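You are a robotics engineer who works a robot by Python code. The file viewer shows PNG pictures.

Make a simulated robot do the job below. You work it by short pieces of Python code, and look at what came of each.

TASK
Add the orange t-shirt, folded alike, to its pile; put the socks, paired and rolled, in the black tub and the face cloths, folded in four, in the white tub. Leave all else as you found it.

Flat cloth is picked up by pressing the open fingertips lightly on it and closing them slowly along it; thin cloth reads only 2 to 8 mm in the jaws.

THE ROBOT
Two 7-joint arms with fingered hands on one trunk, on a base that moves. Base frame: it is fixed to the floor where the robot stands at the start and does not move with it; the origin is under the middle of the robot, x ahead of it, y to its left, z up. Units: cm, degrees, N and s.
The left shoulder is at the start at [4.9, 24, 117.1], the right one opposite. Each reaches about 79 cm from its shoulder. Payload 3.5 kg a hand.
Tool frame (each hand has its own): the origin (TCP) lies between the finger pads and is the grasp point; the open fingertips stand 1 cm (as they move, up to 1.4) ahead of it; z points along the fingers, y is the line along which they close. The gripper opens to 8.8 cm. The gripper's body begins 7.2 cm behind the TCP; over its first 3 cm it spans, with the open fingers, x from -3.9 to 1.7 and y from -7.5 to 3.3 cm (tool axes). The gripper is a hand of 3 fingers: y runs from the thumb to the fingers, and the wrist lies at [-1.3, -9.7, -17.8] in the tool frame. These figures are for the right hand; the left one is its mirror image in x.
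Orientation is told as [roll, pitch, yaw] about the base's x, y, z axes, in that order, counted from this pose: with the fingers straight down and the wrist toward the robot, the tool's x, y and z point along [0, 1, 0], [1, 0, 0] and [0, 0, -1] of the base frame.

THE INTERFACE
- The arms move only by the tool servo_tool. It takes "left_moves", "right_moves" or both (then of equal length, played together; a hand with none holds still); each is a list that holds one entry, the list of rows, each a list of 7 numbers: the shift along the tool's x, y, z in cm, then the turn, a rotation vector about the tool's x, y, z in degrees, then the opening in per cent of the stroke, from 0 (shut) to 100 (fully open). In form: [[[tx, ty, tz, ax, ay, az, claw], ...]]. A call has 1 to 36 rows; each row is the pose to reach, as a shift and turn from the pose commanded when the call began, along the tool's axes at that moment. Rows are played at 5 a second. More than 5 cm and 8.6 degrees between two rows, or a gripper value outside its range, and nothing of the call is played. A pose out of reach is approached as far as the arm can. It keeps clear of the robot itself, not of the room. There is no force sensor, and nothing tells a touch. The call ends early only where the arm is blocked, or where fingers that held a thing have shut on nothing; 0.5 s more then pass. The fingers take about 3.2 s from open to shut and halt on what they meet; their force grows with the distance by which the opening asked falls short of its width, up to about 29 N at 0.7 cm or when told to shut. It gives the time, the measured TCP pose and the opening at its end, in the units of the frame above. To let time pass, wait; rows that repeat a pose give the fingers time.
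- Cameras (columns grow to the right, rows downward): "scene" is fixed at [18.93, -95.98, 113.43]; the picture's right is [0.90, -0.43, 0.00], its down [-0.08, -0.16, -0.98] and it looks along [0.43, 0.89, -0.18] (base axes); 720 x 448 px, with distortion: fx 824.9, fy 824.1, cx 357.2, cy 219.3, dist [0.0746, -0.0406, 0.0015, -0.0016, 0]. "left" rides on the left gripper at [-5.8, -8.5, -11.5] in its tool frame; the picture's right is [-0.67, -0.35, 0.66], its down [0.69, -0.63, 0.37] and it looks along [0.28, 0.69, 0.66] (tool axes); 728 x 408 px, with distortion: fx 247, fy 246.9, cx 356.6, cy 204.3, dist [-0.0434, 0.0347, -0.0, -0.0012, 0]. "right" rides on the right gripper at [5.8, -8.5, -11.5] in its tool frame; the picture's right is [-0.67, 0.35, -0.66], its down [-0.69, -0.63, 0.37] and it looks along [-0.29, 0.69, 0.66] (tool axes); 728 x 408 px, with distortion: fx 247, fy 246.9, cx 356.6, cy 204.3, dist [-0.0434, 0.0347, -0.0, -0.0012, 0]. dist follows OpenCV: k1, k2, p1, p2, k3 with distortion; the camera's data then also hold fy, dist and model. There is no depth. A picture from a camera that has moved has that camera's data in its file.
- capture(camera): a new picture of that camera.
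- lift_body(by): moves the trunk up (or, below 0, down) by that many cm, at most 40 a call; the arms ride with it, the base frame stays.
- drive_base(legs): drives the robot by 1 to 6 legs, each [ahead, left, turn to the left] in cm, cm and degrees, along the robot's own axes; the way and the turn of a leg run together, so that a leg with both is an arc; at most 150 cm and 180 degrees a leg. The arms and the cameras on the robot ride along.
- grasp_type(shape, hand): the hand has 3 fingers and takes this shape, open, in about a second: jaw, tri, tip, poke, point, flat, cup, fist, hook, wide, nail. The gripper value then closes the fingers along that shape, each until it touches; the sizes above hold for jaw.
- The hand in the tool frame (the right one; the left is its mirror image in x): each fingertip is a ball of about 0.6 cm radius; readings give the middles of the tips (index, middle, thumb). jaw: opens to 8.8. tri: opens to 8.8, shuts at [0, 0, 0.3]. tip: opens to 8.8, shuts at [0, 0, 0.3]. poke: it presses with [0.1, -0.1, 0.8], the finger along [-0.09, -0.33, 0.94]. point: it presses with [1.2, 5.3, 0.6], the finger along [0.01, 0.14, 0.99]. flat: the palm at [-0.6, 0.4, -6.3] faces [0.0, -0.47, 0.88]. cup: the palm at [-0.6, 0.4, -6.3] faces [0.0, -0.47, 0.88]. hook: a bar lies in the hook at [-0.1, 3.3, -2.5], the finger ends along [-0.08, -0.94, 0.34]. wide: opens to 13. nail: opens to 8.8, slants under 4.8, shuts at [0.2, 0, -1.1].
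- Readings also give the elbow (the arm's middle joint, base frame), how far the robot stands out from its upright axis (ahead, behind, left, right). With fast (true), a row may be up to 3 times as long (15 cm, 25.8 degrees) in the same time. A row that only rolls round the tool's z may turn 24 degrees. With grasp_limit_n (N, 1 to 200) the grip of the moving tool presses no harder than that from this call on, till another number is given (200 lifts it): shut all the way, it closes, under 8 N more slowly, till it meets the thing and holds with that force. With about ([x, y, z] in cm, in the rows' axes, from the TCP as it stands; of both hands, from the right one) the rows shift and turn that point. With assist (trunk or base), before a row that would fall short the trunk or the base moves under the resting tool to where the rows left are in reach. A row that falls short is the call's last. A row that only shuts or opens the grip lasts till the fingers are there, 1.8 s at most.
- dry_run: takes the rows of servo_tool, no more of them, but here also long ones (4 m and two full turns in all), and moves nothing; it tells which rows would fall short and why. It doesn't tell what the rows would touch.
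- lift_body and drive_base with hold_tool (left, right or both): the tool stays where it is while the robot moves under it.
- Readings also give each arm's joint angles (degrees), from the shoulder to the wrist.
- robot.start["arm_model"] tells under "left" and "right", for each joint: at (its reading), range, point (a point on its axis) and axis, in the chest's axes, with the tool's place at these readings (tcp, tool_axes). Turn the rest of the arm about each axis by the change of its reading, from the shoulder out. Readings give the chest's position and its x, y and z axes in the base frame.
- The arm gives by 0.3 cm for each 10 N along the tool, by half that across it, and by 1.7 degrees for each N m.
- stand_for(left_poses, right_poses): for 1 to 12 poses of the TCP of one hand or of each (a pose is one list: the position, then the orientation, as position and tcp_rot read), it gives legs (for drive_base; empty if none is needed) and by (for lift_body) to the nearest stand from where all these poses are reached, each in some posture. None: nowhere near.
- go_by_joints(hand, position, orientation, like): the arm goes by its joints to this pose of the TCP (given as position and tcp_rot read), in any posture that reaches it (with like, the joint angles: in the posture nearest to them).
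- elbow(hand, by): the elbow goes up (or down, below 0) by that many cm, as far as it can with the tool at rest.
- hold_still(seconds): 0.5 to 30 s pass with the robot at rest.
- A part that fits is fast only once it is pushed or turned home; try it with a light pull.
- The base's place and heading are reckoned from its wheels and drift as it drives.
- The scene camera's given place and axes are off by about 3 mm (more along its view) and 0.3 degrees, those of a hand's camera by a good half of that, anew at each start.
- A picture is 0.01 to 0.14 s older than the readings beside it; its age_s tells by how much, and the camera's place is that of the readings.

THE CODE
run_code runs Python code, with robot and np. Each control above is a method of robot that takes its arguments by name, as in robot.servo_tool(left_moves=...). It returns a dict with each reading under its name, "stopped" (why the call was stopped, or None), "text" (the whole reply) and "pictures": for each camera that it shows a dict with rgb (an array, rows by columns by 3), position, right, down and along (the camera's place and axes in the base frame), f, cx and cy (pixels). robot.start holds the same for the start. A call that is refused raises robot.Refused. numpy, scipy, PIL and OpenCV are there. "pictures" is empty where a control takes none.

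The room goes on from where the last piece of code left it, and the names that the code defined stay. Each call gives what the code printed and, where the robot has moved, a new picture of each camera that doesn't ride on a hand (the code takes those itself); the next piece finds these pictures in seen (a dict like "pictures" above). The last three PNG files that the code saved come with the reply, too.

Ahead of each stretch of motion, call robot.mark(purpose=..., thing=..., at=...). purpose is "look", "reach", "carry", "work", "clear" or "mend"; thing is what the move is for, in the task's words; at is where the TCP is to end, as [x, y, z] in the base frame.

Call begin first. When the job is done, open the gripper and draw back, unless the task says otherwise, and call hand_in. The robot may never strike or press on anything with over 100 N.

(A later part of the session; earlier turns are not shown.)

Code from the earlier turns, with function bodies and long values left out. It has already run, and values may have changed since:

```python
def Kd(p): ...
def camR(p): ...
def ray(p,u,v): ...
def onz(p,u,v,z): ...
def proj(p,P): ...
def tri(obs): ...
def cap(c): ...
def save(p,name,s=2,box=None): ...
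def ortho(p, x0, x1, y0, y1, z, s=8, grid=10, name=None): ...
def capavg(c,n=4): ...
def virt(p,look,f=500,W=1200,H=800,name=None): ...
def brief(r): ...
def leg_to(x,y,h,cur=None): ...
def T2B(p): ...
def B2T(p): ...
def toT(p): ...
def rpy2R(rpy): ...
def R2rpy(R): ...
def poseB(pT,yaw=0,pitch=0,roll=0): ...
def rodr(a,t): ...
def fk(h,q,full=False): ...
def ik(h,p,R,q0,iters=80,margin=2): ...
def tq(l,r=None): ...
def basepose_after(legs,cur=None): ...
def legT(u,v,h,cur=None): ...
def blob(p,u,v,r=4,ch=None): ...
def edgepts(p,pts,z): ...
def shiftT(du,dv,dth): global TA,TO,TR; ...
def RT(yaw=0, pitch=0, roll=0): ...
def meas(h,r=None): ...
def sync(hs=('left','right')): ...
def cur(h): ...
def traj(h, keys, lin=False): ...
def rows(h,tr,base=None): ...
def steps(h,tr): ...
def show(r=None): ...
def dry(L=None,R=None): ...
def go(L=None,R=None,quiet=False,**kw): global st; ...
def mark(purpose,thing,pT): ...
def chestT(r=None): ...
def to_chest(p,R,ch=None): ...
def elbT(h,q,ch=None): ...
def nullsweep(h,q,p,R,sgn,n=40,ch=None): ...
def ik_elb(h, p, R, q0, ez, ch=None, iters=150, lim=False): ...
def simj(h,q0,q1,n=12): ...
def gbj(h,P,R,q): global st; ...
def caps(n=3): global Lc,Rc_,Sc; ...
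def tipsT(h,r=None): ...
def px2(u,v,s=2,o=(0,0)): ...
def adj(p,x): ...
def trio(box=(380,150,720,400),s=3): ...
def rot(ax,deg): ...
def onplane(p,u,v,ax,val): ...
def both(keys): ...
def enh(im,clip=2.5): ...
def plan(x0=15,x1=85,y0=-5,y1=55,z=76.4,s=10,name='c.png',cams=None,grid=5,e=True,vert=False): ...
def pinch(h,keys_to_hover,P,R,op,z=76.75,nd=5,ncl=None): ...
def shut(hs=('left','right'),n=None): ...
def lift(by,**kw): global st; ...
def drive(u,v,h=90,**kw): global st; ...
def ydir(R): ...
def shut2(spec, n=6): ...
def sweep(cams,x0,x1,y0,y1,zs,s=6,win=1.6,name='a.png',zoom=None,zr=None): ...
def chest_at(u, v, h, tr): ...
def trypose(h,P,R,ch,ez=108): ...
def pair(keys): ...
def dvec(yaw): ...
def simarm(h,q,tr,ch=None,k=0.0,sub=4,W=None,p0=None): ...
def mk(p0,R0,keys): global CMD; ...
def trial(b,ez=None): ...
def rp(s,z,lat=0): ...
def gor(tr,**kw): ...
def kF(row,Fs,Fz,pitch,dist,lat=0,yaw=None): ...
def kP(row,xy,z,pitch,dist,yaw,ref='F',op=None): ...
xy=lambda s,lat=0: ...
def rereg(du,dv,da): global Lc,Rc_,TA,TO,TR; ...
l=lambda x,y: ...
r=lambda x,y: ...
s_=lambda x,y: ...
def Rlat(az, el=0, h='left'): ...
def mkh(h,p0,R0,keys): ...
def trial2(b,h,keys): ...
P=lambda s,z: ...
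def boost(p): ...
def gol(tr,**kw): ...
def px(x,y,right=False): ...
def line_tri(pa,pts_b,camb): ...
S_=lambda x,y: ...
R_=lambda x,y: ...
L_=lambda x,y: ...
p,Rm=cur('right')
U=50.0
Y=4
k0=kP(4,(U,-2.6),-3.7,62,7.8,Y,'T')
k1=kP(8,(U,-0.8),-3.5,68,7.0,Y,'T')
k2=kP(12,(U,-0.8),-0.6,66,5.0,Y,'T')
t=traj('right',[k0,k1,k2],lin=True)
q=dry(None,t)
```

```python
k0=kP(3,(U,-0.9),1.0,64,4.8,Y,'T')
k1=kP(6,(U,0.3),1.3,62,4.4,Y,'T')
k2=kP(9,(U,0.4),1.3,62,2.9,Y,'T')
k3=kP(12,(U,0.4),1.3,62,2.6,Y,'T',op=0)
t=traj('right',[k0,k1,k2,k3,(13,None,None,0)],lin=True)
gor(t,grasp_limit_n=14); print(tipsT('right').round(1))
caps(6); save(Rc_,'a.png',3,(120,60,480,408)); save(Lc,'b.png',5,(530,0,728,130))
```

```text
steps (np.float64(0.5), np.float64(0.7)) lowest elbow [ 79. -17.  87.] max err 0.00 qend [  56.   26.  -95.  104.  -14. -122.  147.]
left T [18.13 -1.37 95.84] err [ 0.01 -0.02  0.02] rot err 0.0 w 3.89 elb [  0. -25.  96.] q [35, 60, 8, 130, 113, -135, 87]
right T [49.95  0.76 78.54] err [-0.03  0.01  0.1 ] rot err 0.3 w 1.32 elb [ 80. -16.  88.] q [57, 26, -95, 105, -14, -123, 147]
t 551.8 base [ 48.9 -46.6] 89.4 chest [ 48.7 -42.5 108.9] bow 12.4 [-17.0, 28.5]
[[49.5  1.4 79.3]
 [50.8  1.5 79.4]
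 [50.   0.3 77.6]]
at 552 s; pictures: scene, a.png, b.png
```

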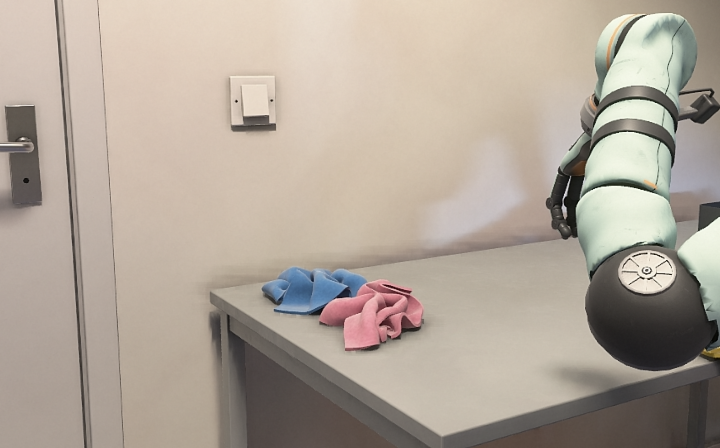

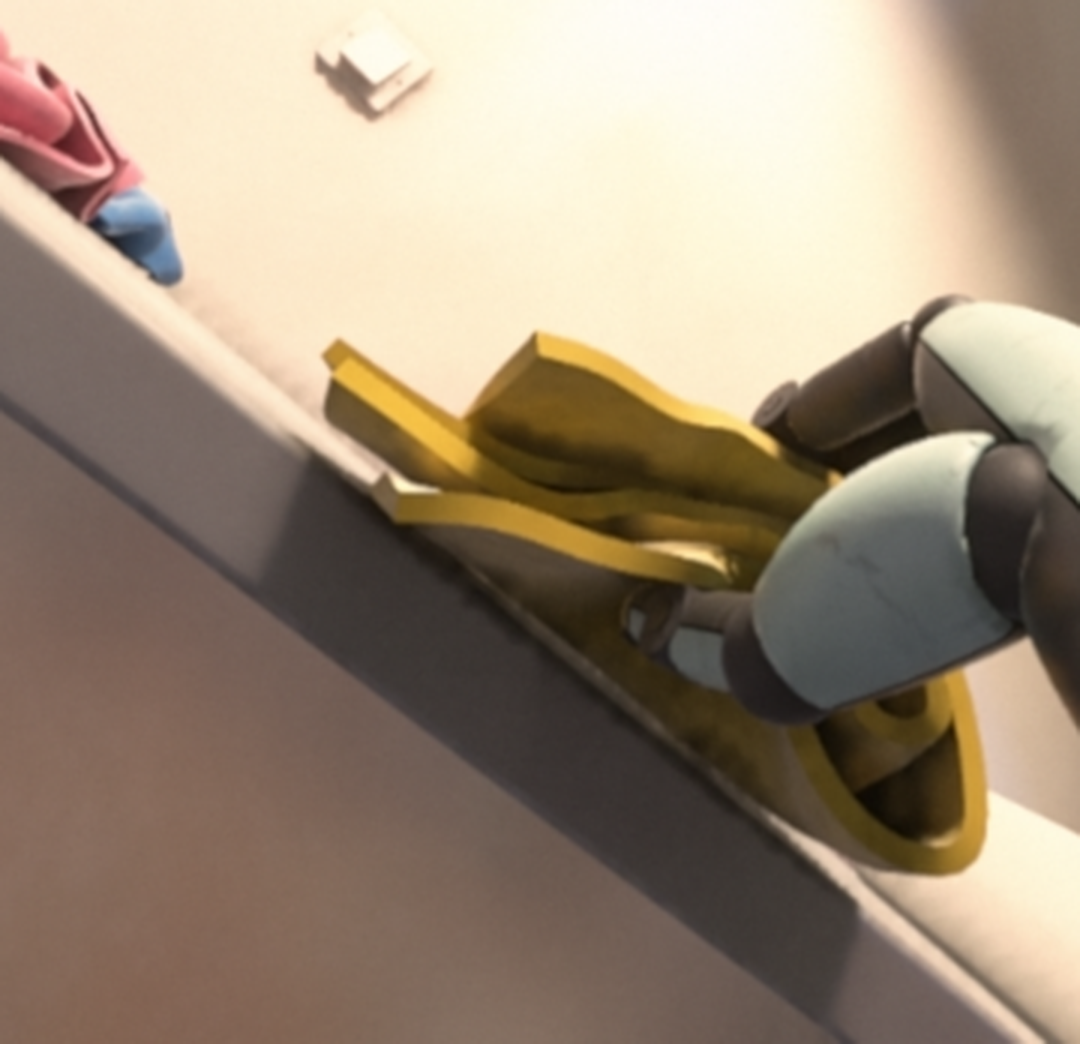

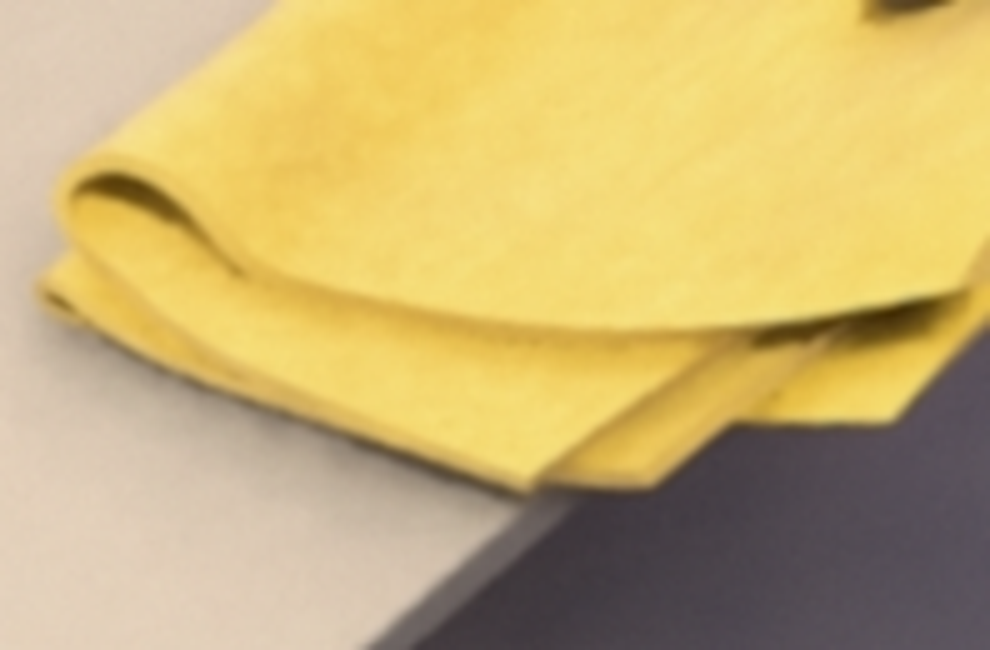

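```python
t=traj('right',[(3,[50.2,2,81.5],RT(4,54),0),(8,[51.5,6,89],RT(4,32),0),(13,[56,9,96],RT(3,14),0)])
mark('carry','face cloths',[90,12,80])
gor(t)
caps(); trio((480,100,720,400),3)
```

```text
steps (np.float64(1.9), np.float64(4.4)) lowest elbow [ 80. -16.  89.] max err 0.00 qend [  78.   45.  -52.  118.   72. -115.  110.]
left T [18.16 -1.37 95.84] err [ 0.04 -0.02  0.02] rot err 0.0 w 3.89 elb [  0. -25.  96.] q [35, 61, 8, 130, 113, -135, 87]
right T [55.97  8.96 96.12] err [-0.03 -0.04  0.12] rot err 0.3 w 0.95 elb [ 85. -10. 103.] q [78, 45, -51, 118, 72, -116, 111]
t 554.7 base [ 48.9 -46.6] 89.4 chest [ 48.8 -42.5 108.9] bow 12.5 [-17.0, 28.5]
at 555 s; pictures: scene, a.png, b.png
```

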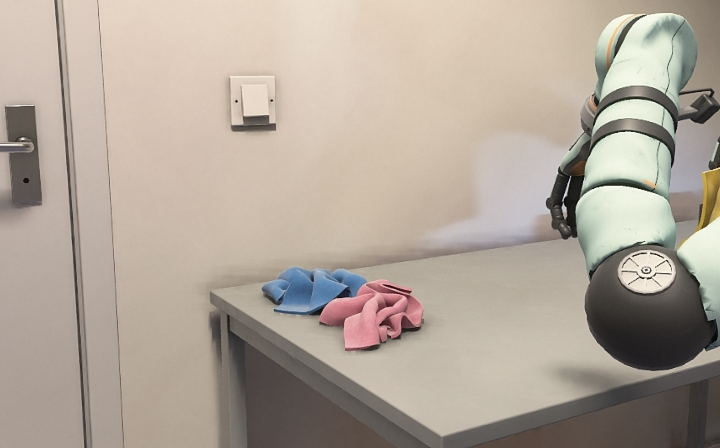

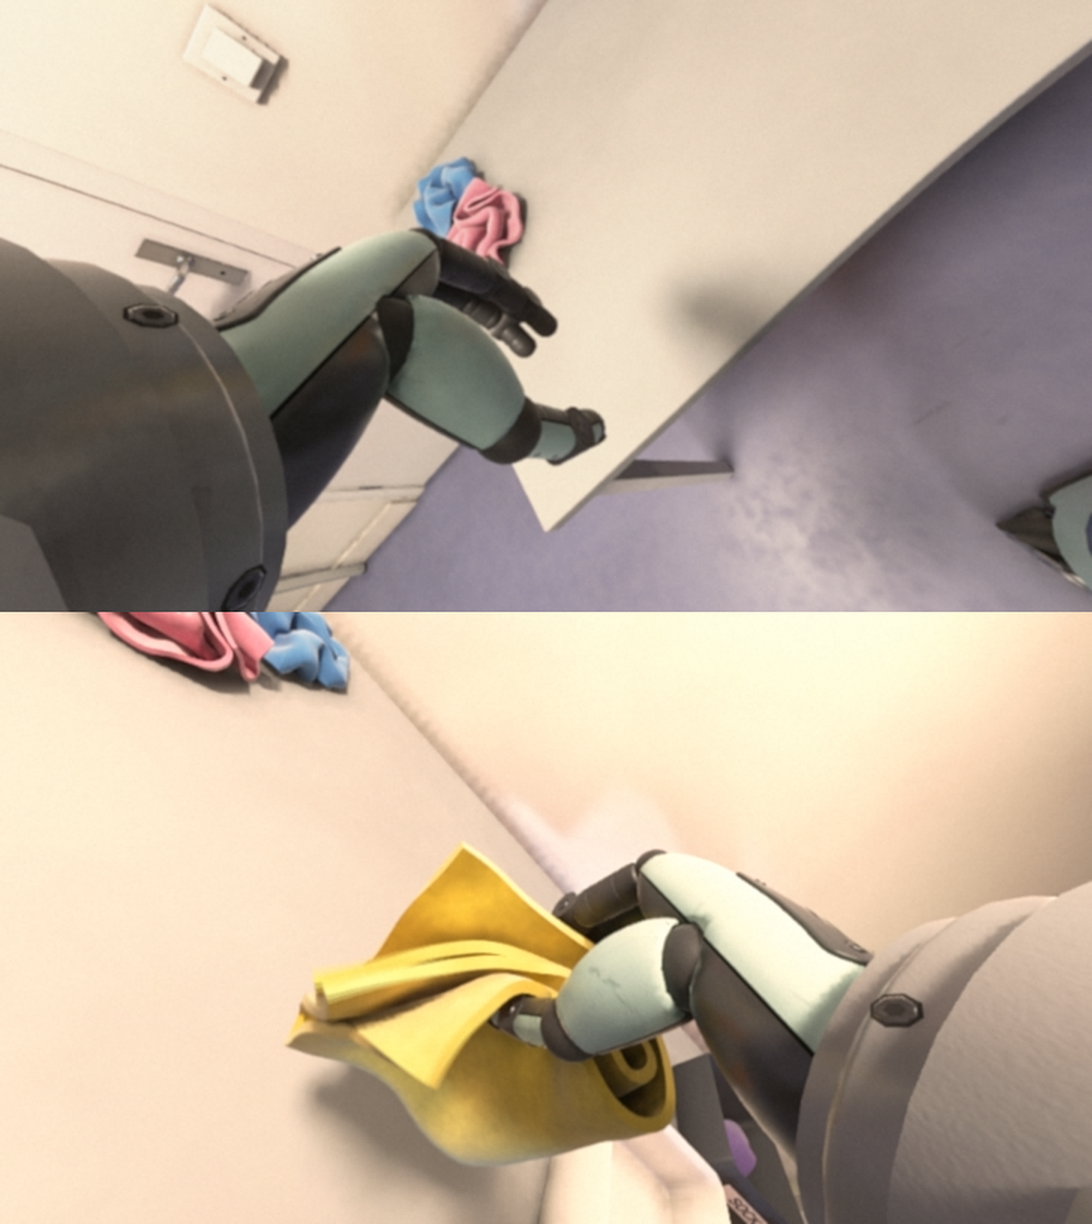

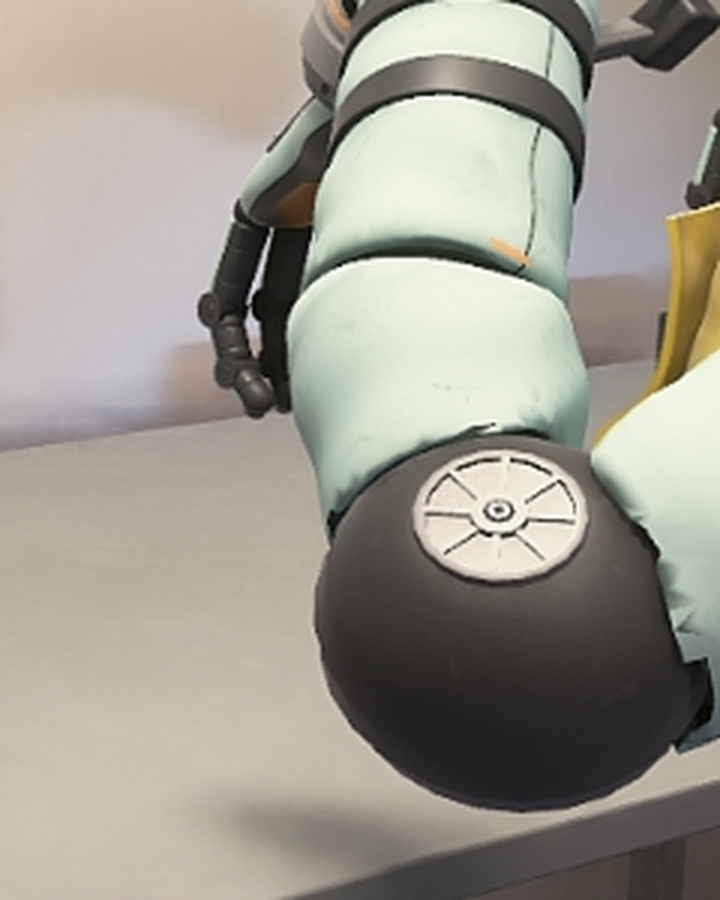

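```python
t=traj('right',[(4,[66,12,101],RT(2,6),0),(11,[89,19,101],RT(0,0),0)])
gor(t)
caps(); trio((480,100,720,400),3); plan(65,115,-5,40,84.5,s=14,cams=(Rc_,))
```

```text
steps (np.float64(3.9), np.float64(2.0)) lowest elbow [ 87. -11. 104.] max err 0.00 qend [ 72.  66. -27.  74.  94. -95.  44.]
left T [18.26 -1.36 95.88] err [ 0.14 -0.    0.06] rot err 0.1 w 3.89 elb [  0. -25.  96.] q [35, 61, 8, 130, 114, -135, 87]
right T [ 89.12  19.   101.01] err [0.12 0.   0.01] rot err 0.3 w 0.92 elb [ 95. -17. 108.] q [72, 68, -28, 75, 94, -94, 44]
t 559.3 base [ 48.9 -46.6] 89.4 chest [ 48.9 -42.4 108.9] bow 12.5 [-17.0, 28.5]
at 560 s; pictures: scene, a.png, b.png, c.png
```

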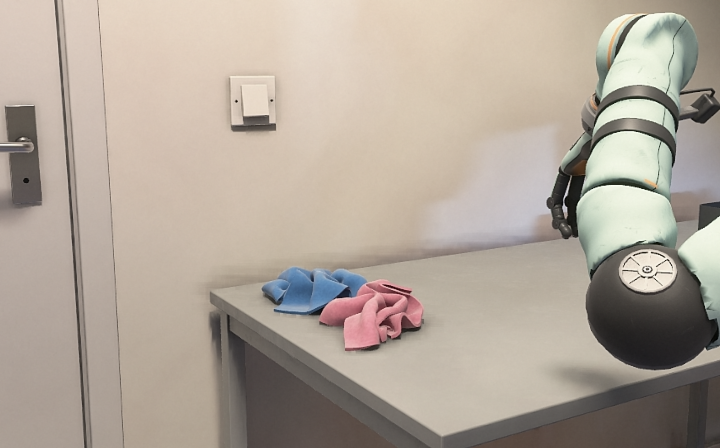

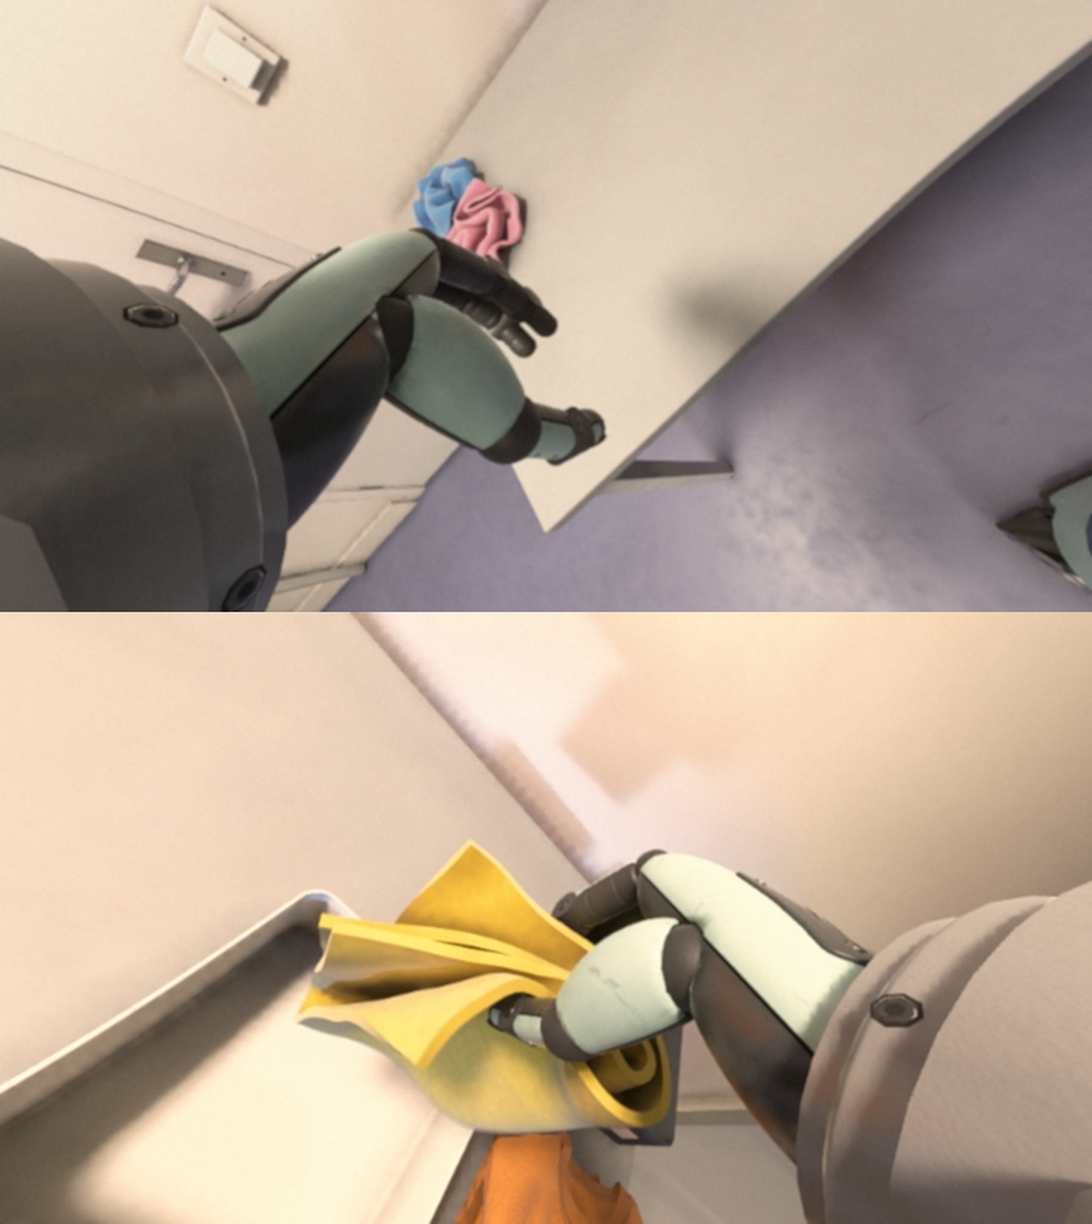

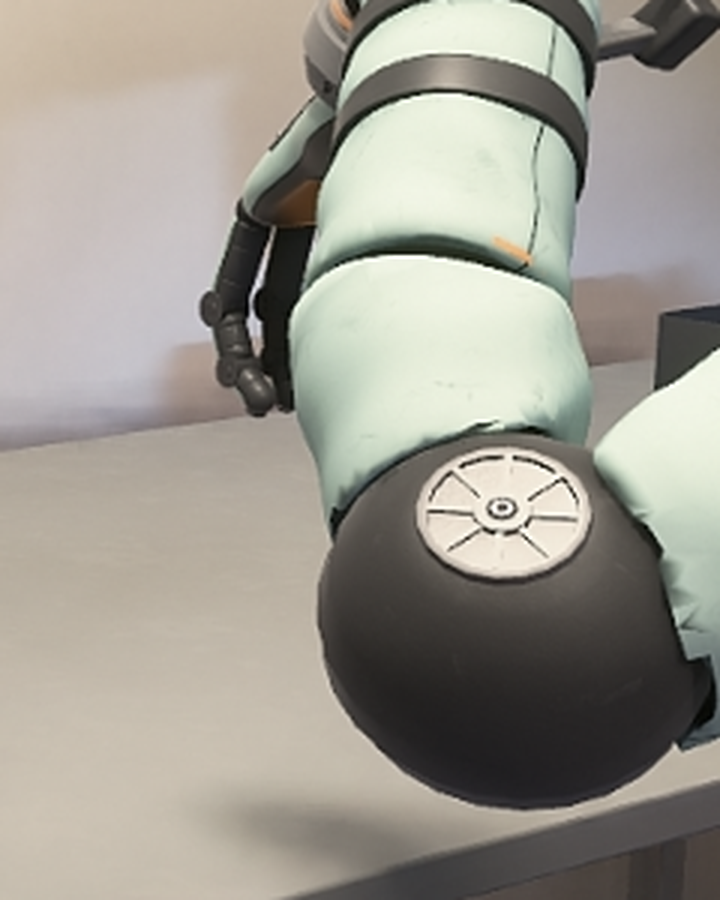

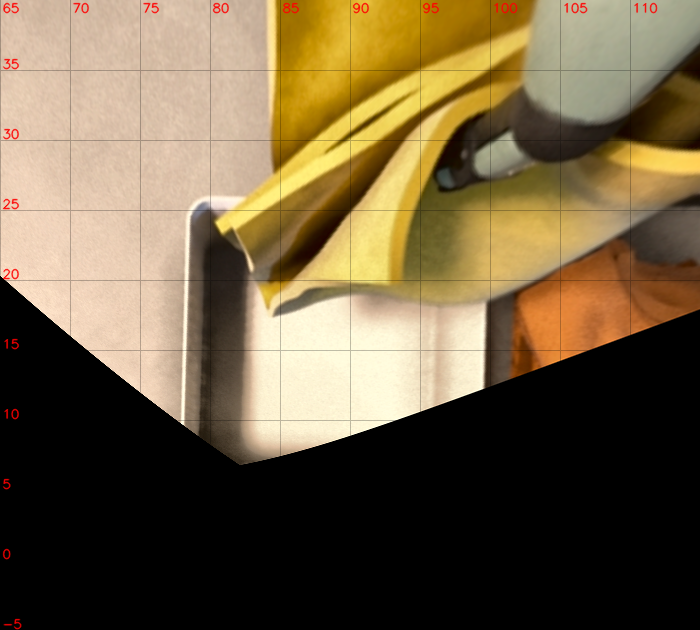

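```python
t=traj('right',[(3,[89.6,19.3,97],RT(0,8),0),(8,[89.8,19.5,91],RT(0,28),0)])
gor(t)
caps(); save(Rc_,'a.png',2); plan(65,115,-5,40,76.4,s=14,cams=(Rc_,))
```

```text
steps (np.float64(1.4), np.float64(4.0)) lowest elbow [ 98. -25.  98.] max err 0.00 qend [ 38.  65. -16.  93.  53. -47.  43.]
left T [18.24 -1.36 95.87] err [ 0.12 -0.01  0.05] rot err 0.1 w 3.89 elb [  0. -25.  96.] q [35, 61, 8, 130, 113, -135, 87]
right T [89.84 19.48 91.07] err [ 0.04 -0.02  0.07] rot err 0.4 w 0.84 elb [ 98. -25.  98.] q [38, 66, -15, 93, 54, -48, 44]
t 563.8 base [ 48.9 -46.6] 89.4 chest [ 48.9 -42.5 108.9] bow 12.5 [-17.0, 28.5]
at 564 s; pictures: scene, a.png, c.png
```

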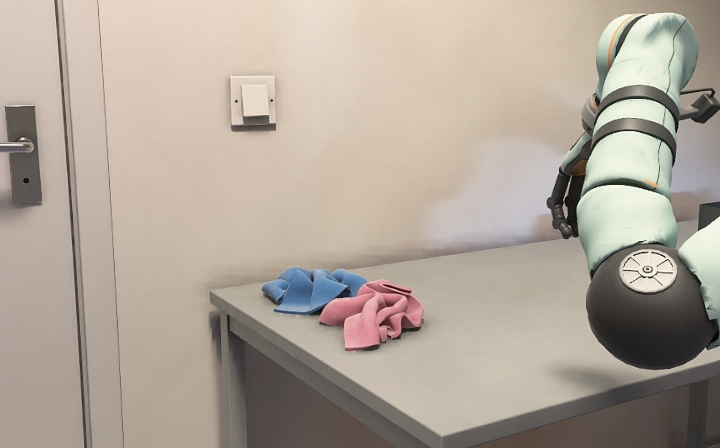

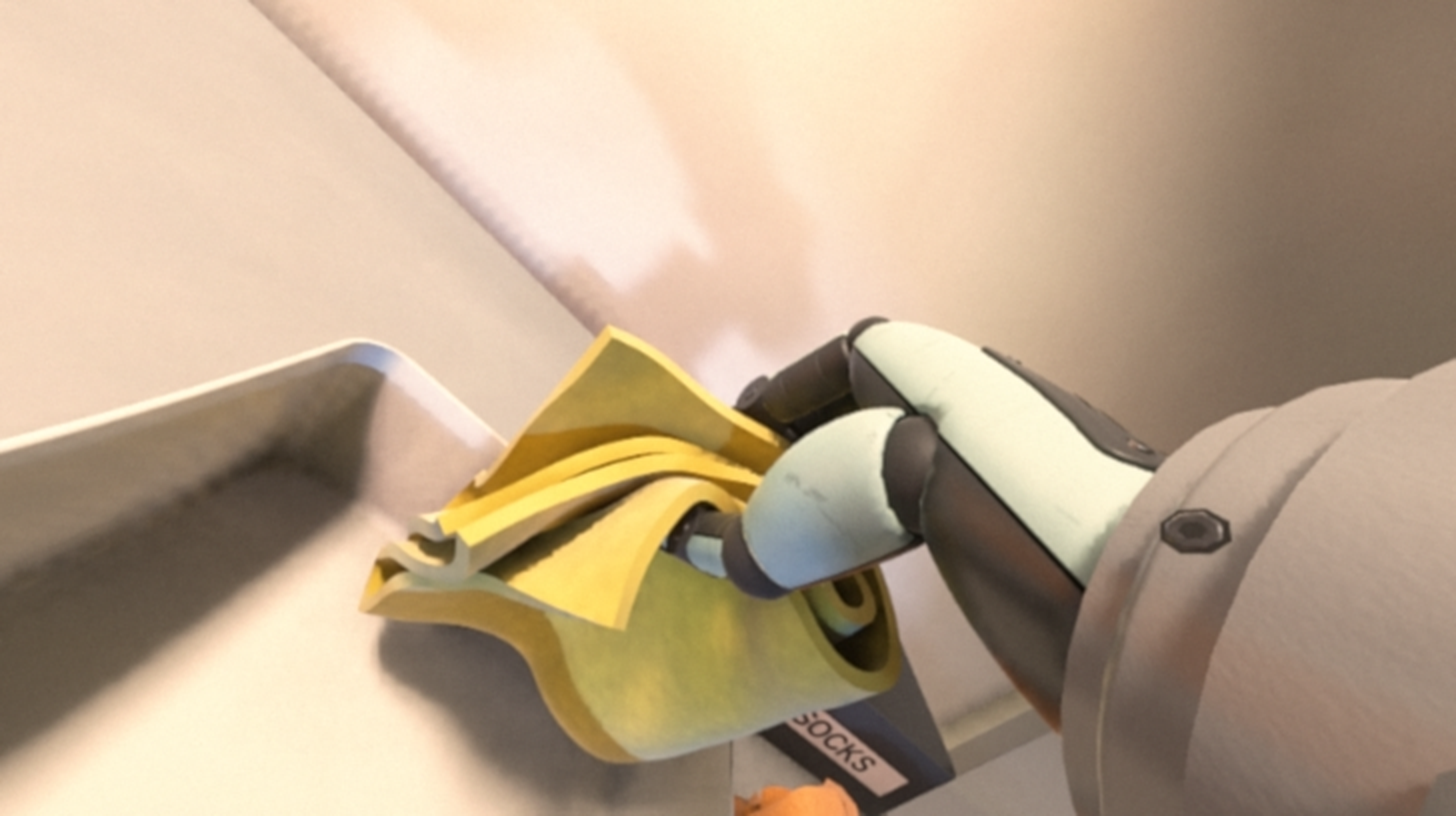

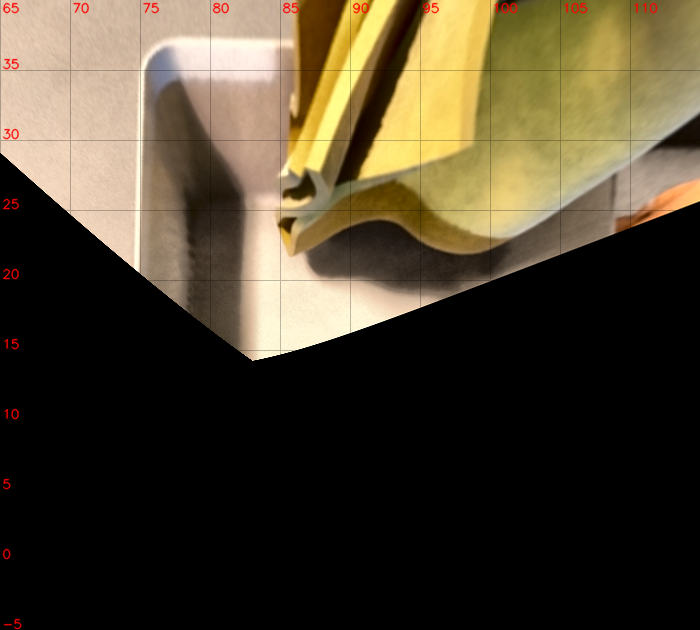

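```python
t=traj('right',[(2,[89.2,21.3,90.6],RT(0,28),0),(5,[89.2,19.2,88.8],RT(0,27),0),(8,[89.2,16,86.2],RT(0,22),0),(11,[89.2,13.6,83],RT(0,14),0)])
gor(t)
caps(); save(Rc_,'a.png',2); plan(65,115,-5,40,76.4,s=14,cams=(Rc_,))
```

```text
steps (np.float64(1.4), np.float64(2.7)) lowest elbow [ 98. -25.  97.] max err 0.00 qend [ 32.  67. -19.  98.  59. -55.  47.]
left T [18.25 -1.37 95.88] err [ 0.13 -0.02  0.06] rot err 0.1 w 3.89 elb [  0. -25.  96.] q [35, 61, 8, 130, 113, -135, 87]
right T [89.22 13.58 83.09] err [ 0.02 -0.02  0.09] rot err 0.2 w 0.87 elb [ 99. -28.  98.] q [31, 68, -18, 98, 60, -55, 47]
t 567.9 base [ 48.9 -46.6] 89.4 chest [ 48.9 -42.5 108.9] bow 12.5 [-17.0, 28.5]
at 568 s; pictures: scene, a.png, c.png
```

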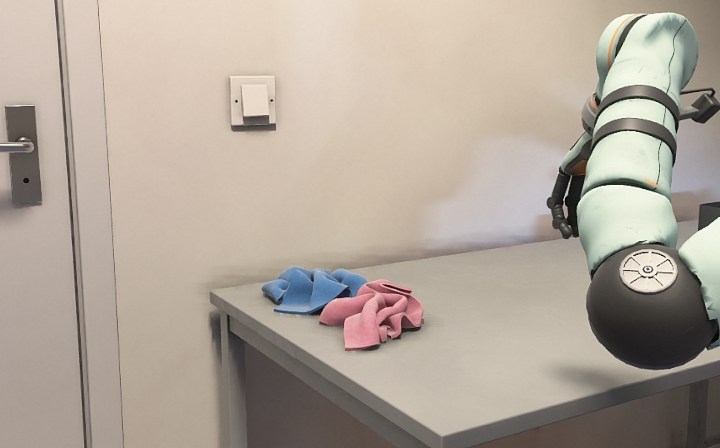

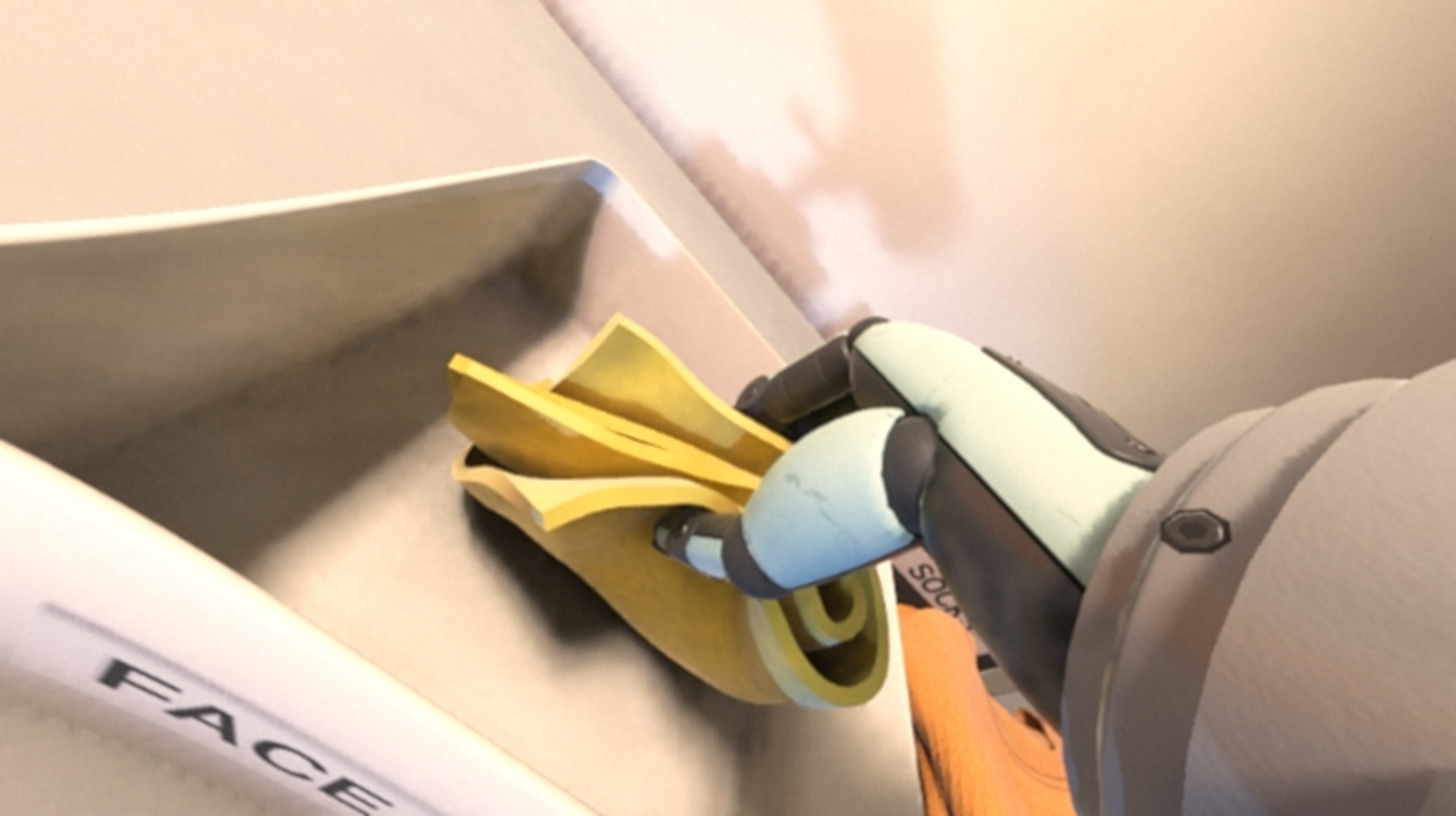

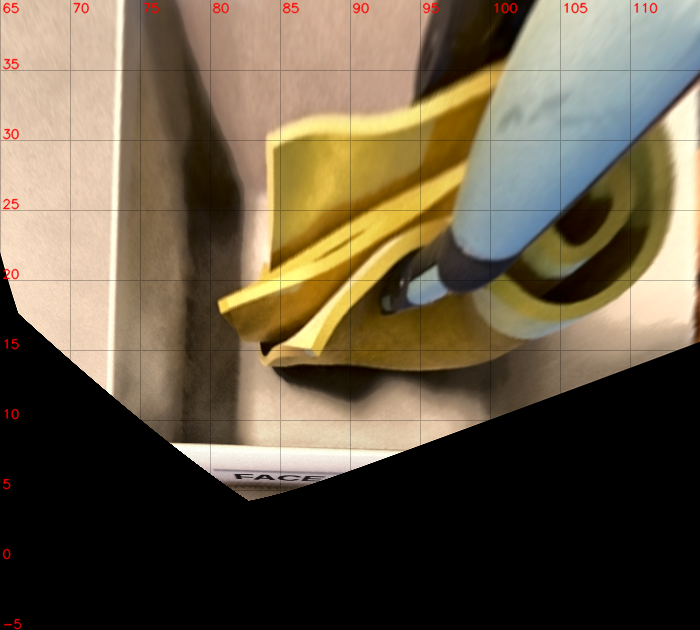

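```python
for x,y in ((0,440),(300,610),(590,815)): print(onz(Rc_,x/2,y/2,84.5).round(1))
for x,y in ((0,232),(300,205),(590,160),(780,355),(893,570),(912,800)): print('rim',onz(Rc_,x/2,y/2,84.5).round(1))
# thumb silhouette in tool frame (plane x=0)
p,Rm=meas('right')
for nm,(x,y) in dict(tip=(655,540),ip=(700,572),mcp=(770,597),then=(900,552),base=(985,660),wr=(1060,730)).items():
    for du in (0,-0.8):
        P=onplane(Rc_,x/2,y/2,0,p[0]+du); print(nm,((P-p)@Rm).round(1),end='  ')
    print()
```

```text
[80.4  5.4 84.5]
[83.5  5.3 84.5]
[88.5  5.1 84.5]
rim [78.3  7.1 84.5]
rim [78.4 10.6 84.5]
rim [78.9 23.2 84.5]
rim [90.8 24.6 84.5]
rim [99.2 17.6 84.5]
rim [98.3  9.  84.5]
tip [-0.  -1.4  0.7]  tip [ 0.8 -2.4 -1. ]  
ip [ 0.  -3.  -2.4]  ip [ 0.8 -3.8 -3.7]  
mcp [ 0. -4. -5.]  mcp [ 0.8 -4.7 -5.9]  
then [ 0.  -3.6 -7.6]  then [ 0.8 -4.3 -8.2]  
base [ 0.  -5.4 -8.9]  base [ 0.8 -5.8 -9.3]  
wr [ 0.  -6.1 -9.6]  wr [ 0.8 -6.4 -9.9]
at 568 s; pictures: none, as the robot has not moved
```

```python
t=traj('right',[(3,[89.2,11.3,82],RT(0,5),0),(6,[89.2,10.0,80.6],RT(0,-8),0)])
gor(t)
caps(); save(Rc_,'a.png',2); plan(65,115,-5,40,76.4,s=14,cams=(Rc_,))
```

```text
steps (np.float64(0.9), np.float64(4.3)) lowest elbow [ 99. -28.  98.] max err 0.00 qend [ 42.  69. -28.  91.  83. -76.  46.]
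left T [18.25 -1.34 95.86] err [0.12 0.01 0.04] rot err 0.1 w 3.89 elb [  0. -25.  96.] q [35, 61, 8, 130, 113, -135, 87]
right T [89.25  9.99 80.73] err [ 0.05 -0.01  0.13] rot err 0.1 w 0.84 elb [ 99. -25. 100.] q [41, 70, -27, 92, 84, -76, 47]
t 569.4 base [ 48.9 -46.6] 89.4 chest [ 48.8 -42.5 108.9] bow 12.5 [-17.0, 28.5]
at 570 s; pictures: scene, a.png, c.png
```

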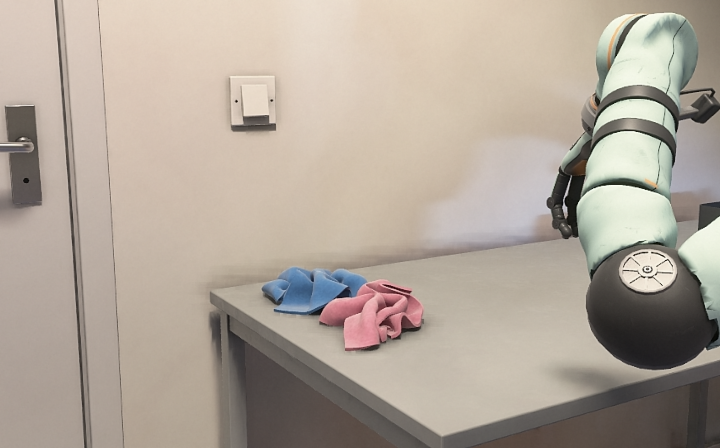

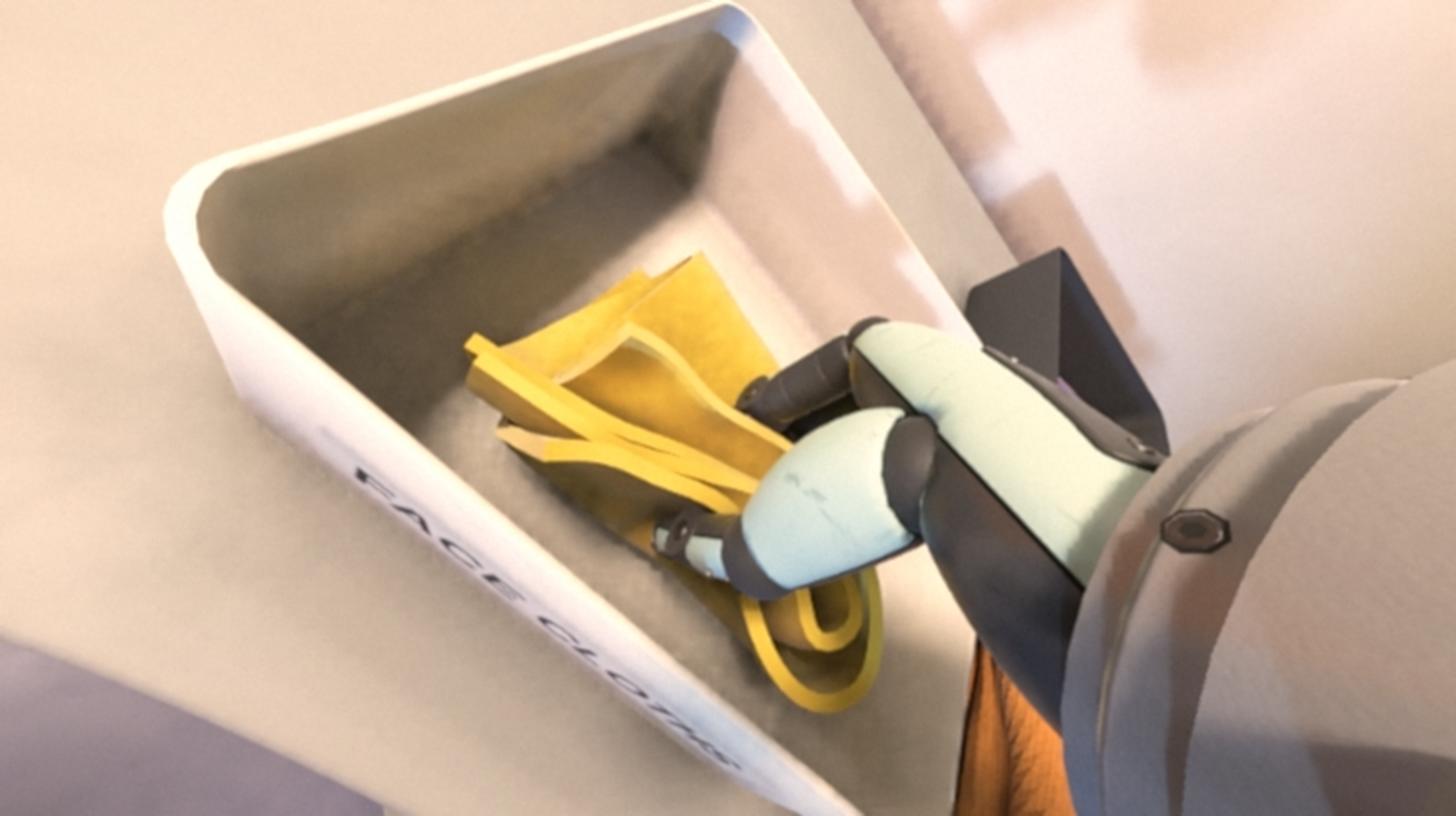

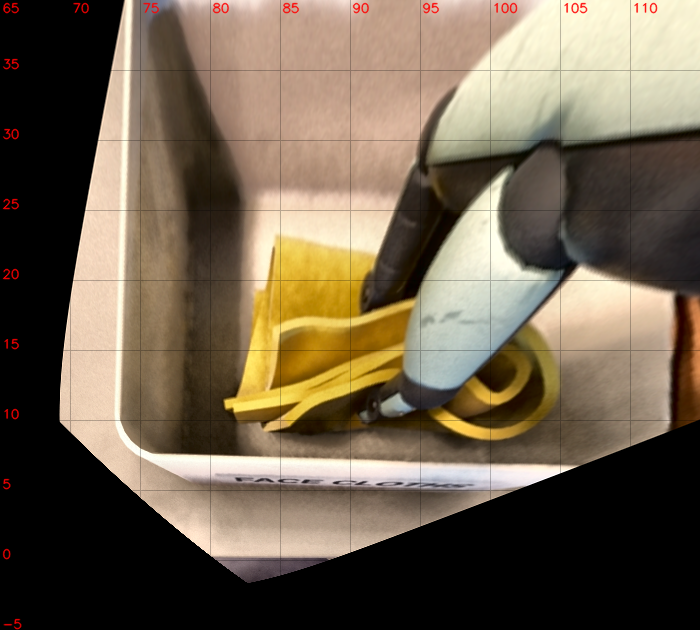

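```python
t=traj('right',[(3,[89.2,11.3,79.2],RT(0,0),0),(7,[89.2,13.6,78.5],RT(0,10),0)])
gor(t)
caps(); save(Rc_,'a.png',2); plan(65,115,-5,40,77.5,s=14,cams=(Rc_,))
```

```text
steps (np.float64(0.7), np.float64(2.7)) lowest elbow [ 98. -27.  96.] max err 0.00 qend [ 33.  64. -23.  92.  59. -54.  44.]
left T [18.22 -1.38 95.87] err [ 0.1  -0.03  0.05] rot err 0.1 w 3.89 elb [  0. -25.  96.] q [35, 61, 8, 130, 113, -135, 87]
right T [89.2  13.54 78.7 ] err [-0.   -0.06  0.2 ] rot err 0.2 w 0.87 elb [ 98. -27.  96.] q [33, 65, -22, 93, 60, -54, 44]
t 571.4 base [ 48.9 -46.6] 89.4 chest [ 48.8 -42.6 108.9] bow 12.4 [-17.0, 28.5]
at 571 s; pictures: scene, a.png, c.png
```

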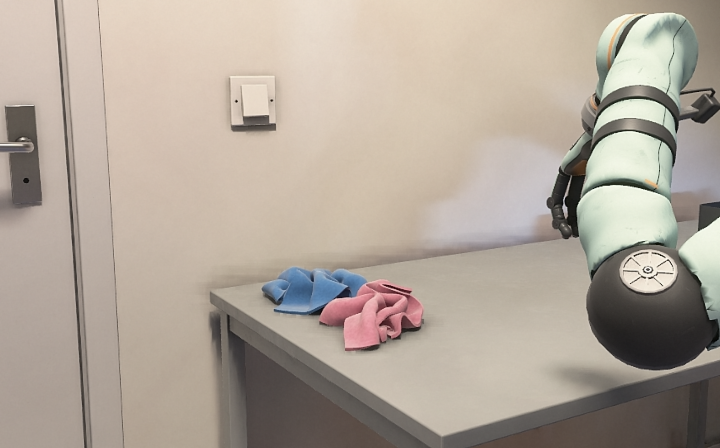

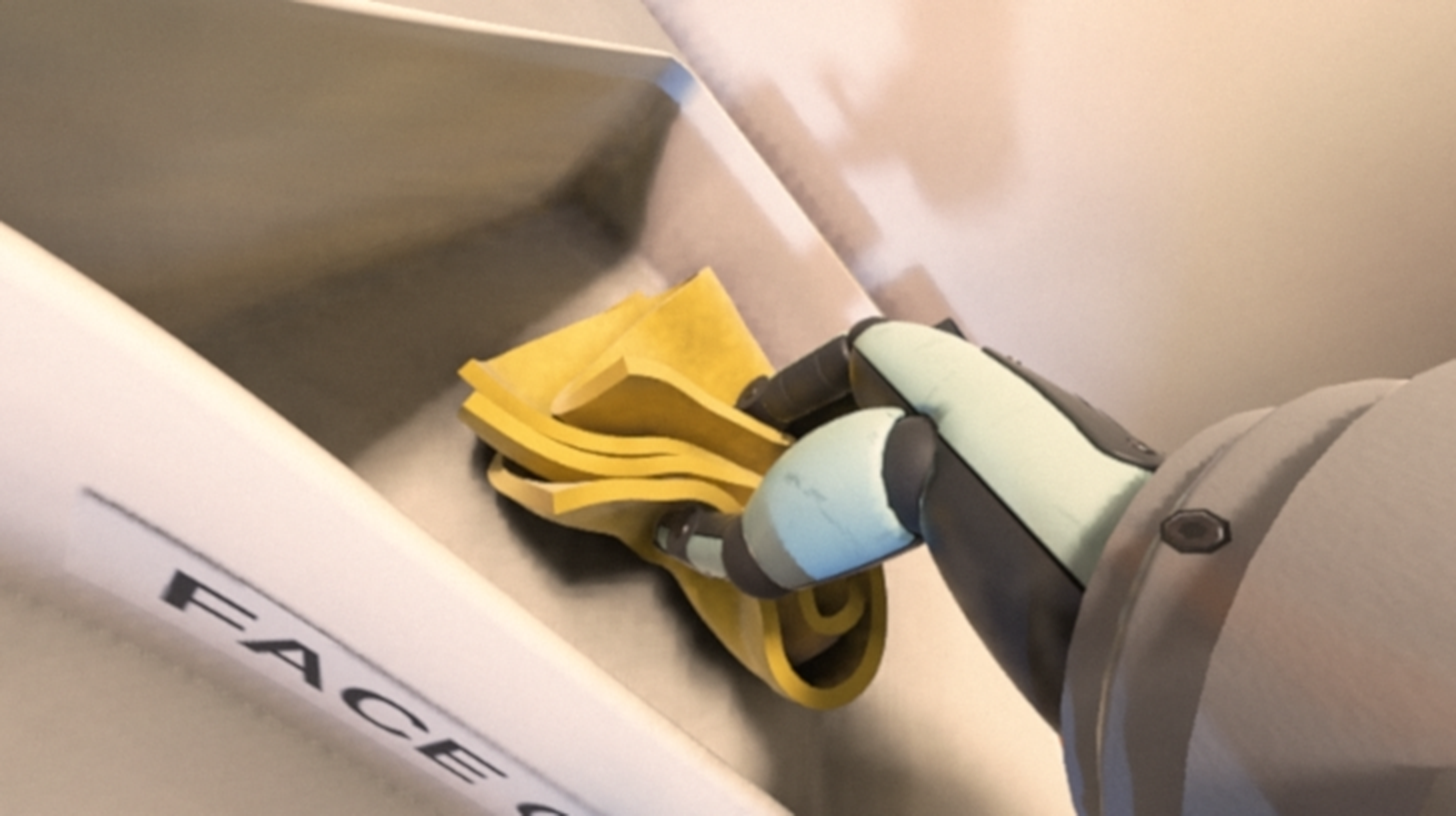

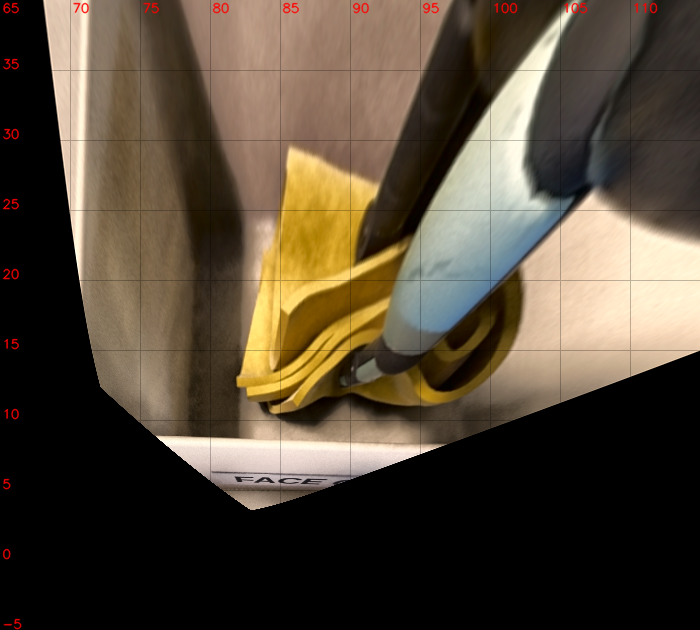

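```python
t=traj('right',[(3,[89.2,12.8,78.9],RT(0,6),25),(6,[89.2,11.3,81],RT(0,-2),31),(9,[89.2,10.5,86],RT(0,-4),35),(13,[88,8,94],RT(0,-12),45)])
mark('clear','face cloths',[88,8,94])
gor(t)
caps(); save(Rc_,'a.png',2); plan(65,115,-5,40,77.5,s=14,cams=(Rc_,))
```

```text
steps (np.float64(2.3), np.float64(2.7)) lowest elbow [ 98. -27.  96.] max err 0.00 qend [ 55.  80. -28.  97. 105. -97.  57.]
left T [18.25 -1.35 95.87] err [ 0.13 -0.    0.05] rot err 0.1 w 3.89 elb [  0. -25.  96.] q [35, 61, 8, 130, 113, -135, 87]
right T [88.09  7.99 94.05] err [ 0.09 -0.01  0.05] rot err 0.1 w 4.0 elb [100. -24. 108.] q [55, 81, -28, 98, 106, -96, 57]
t 574.5 base [ 48.9 -46.6] 89.4 chest [ 48.9 -42.5 108.9] bow 12.5 [-17.0, 28.5]
at 574 s; pictures: scene, a.png, c.png
```

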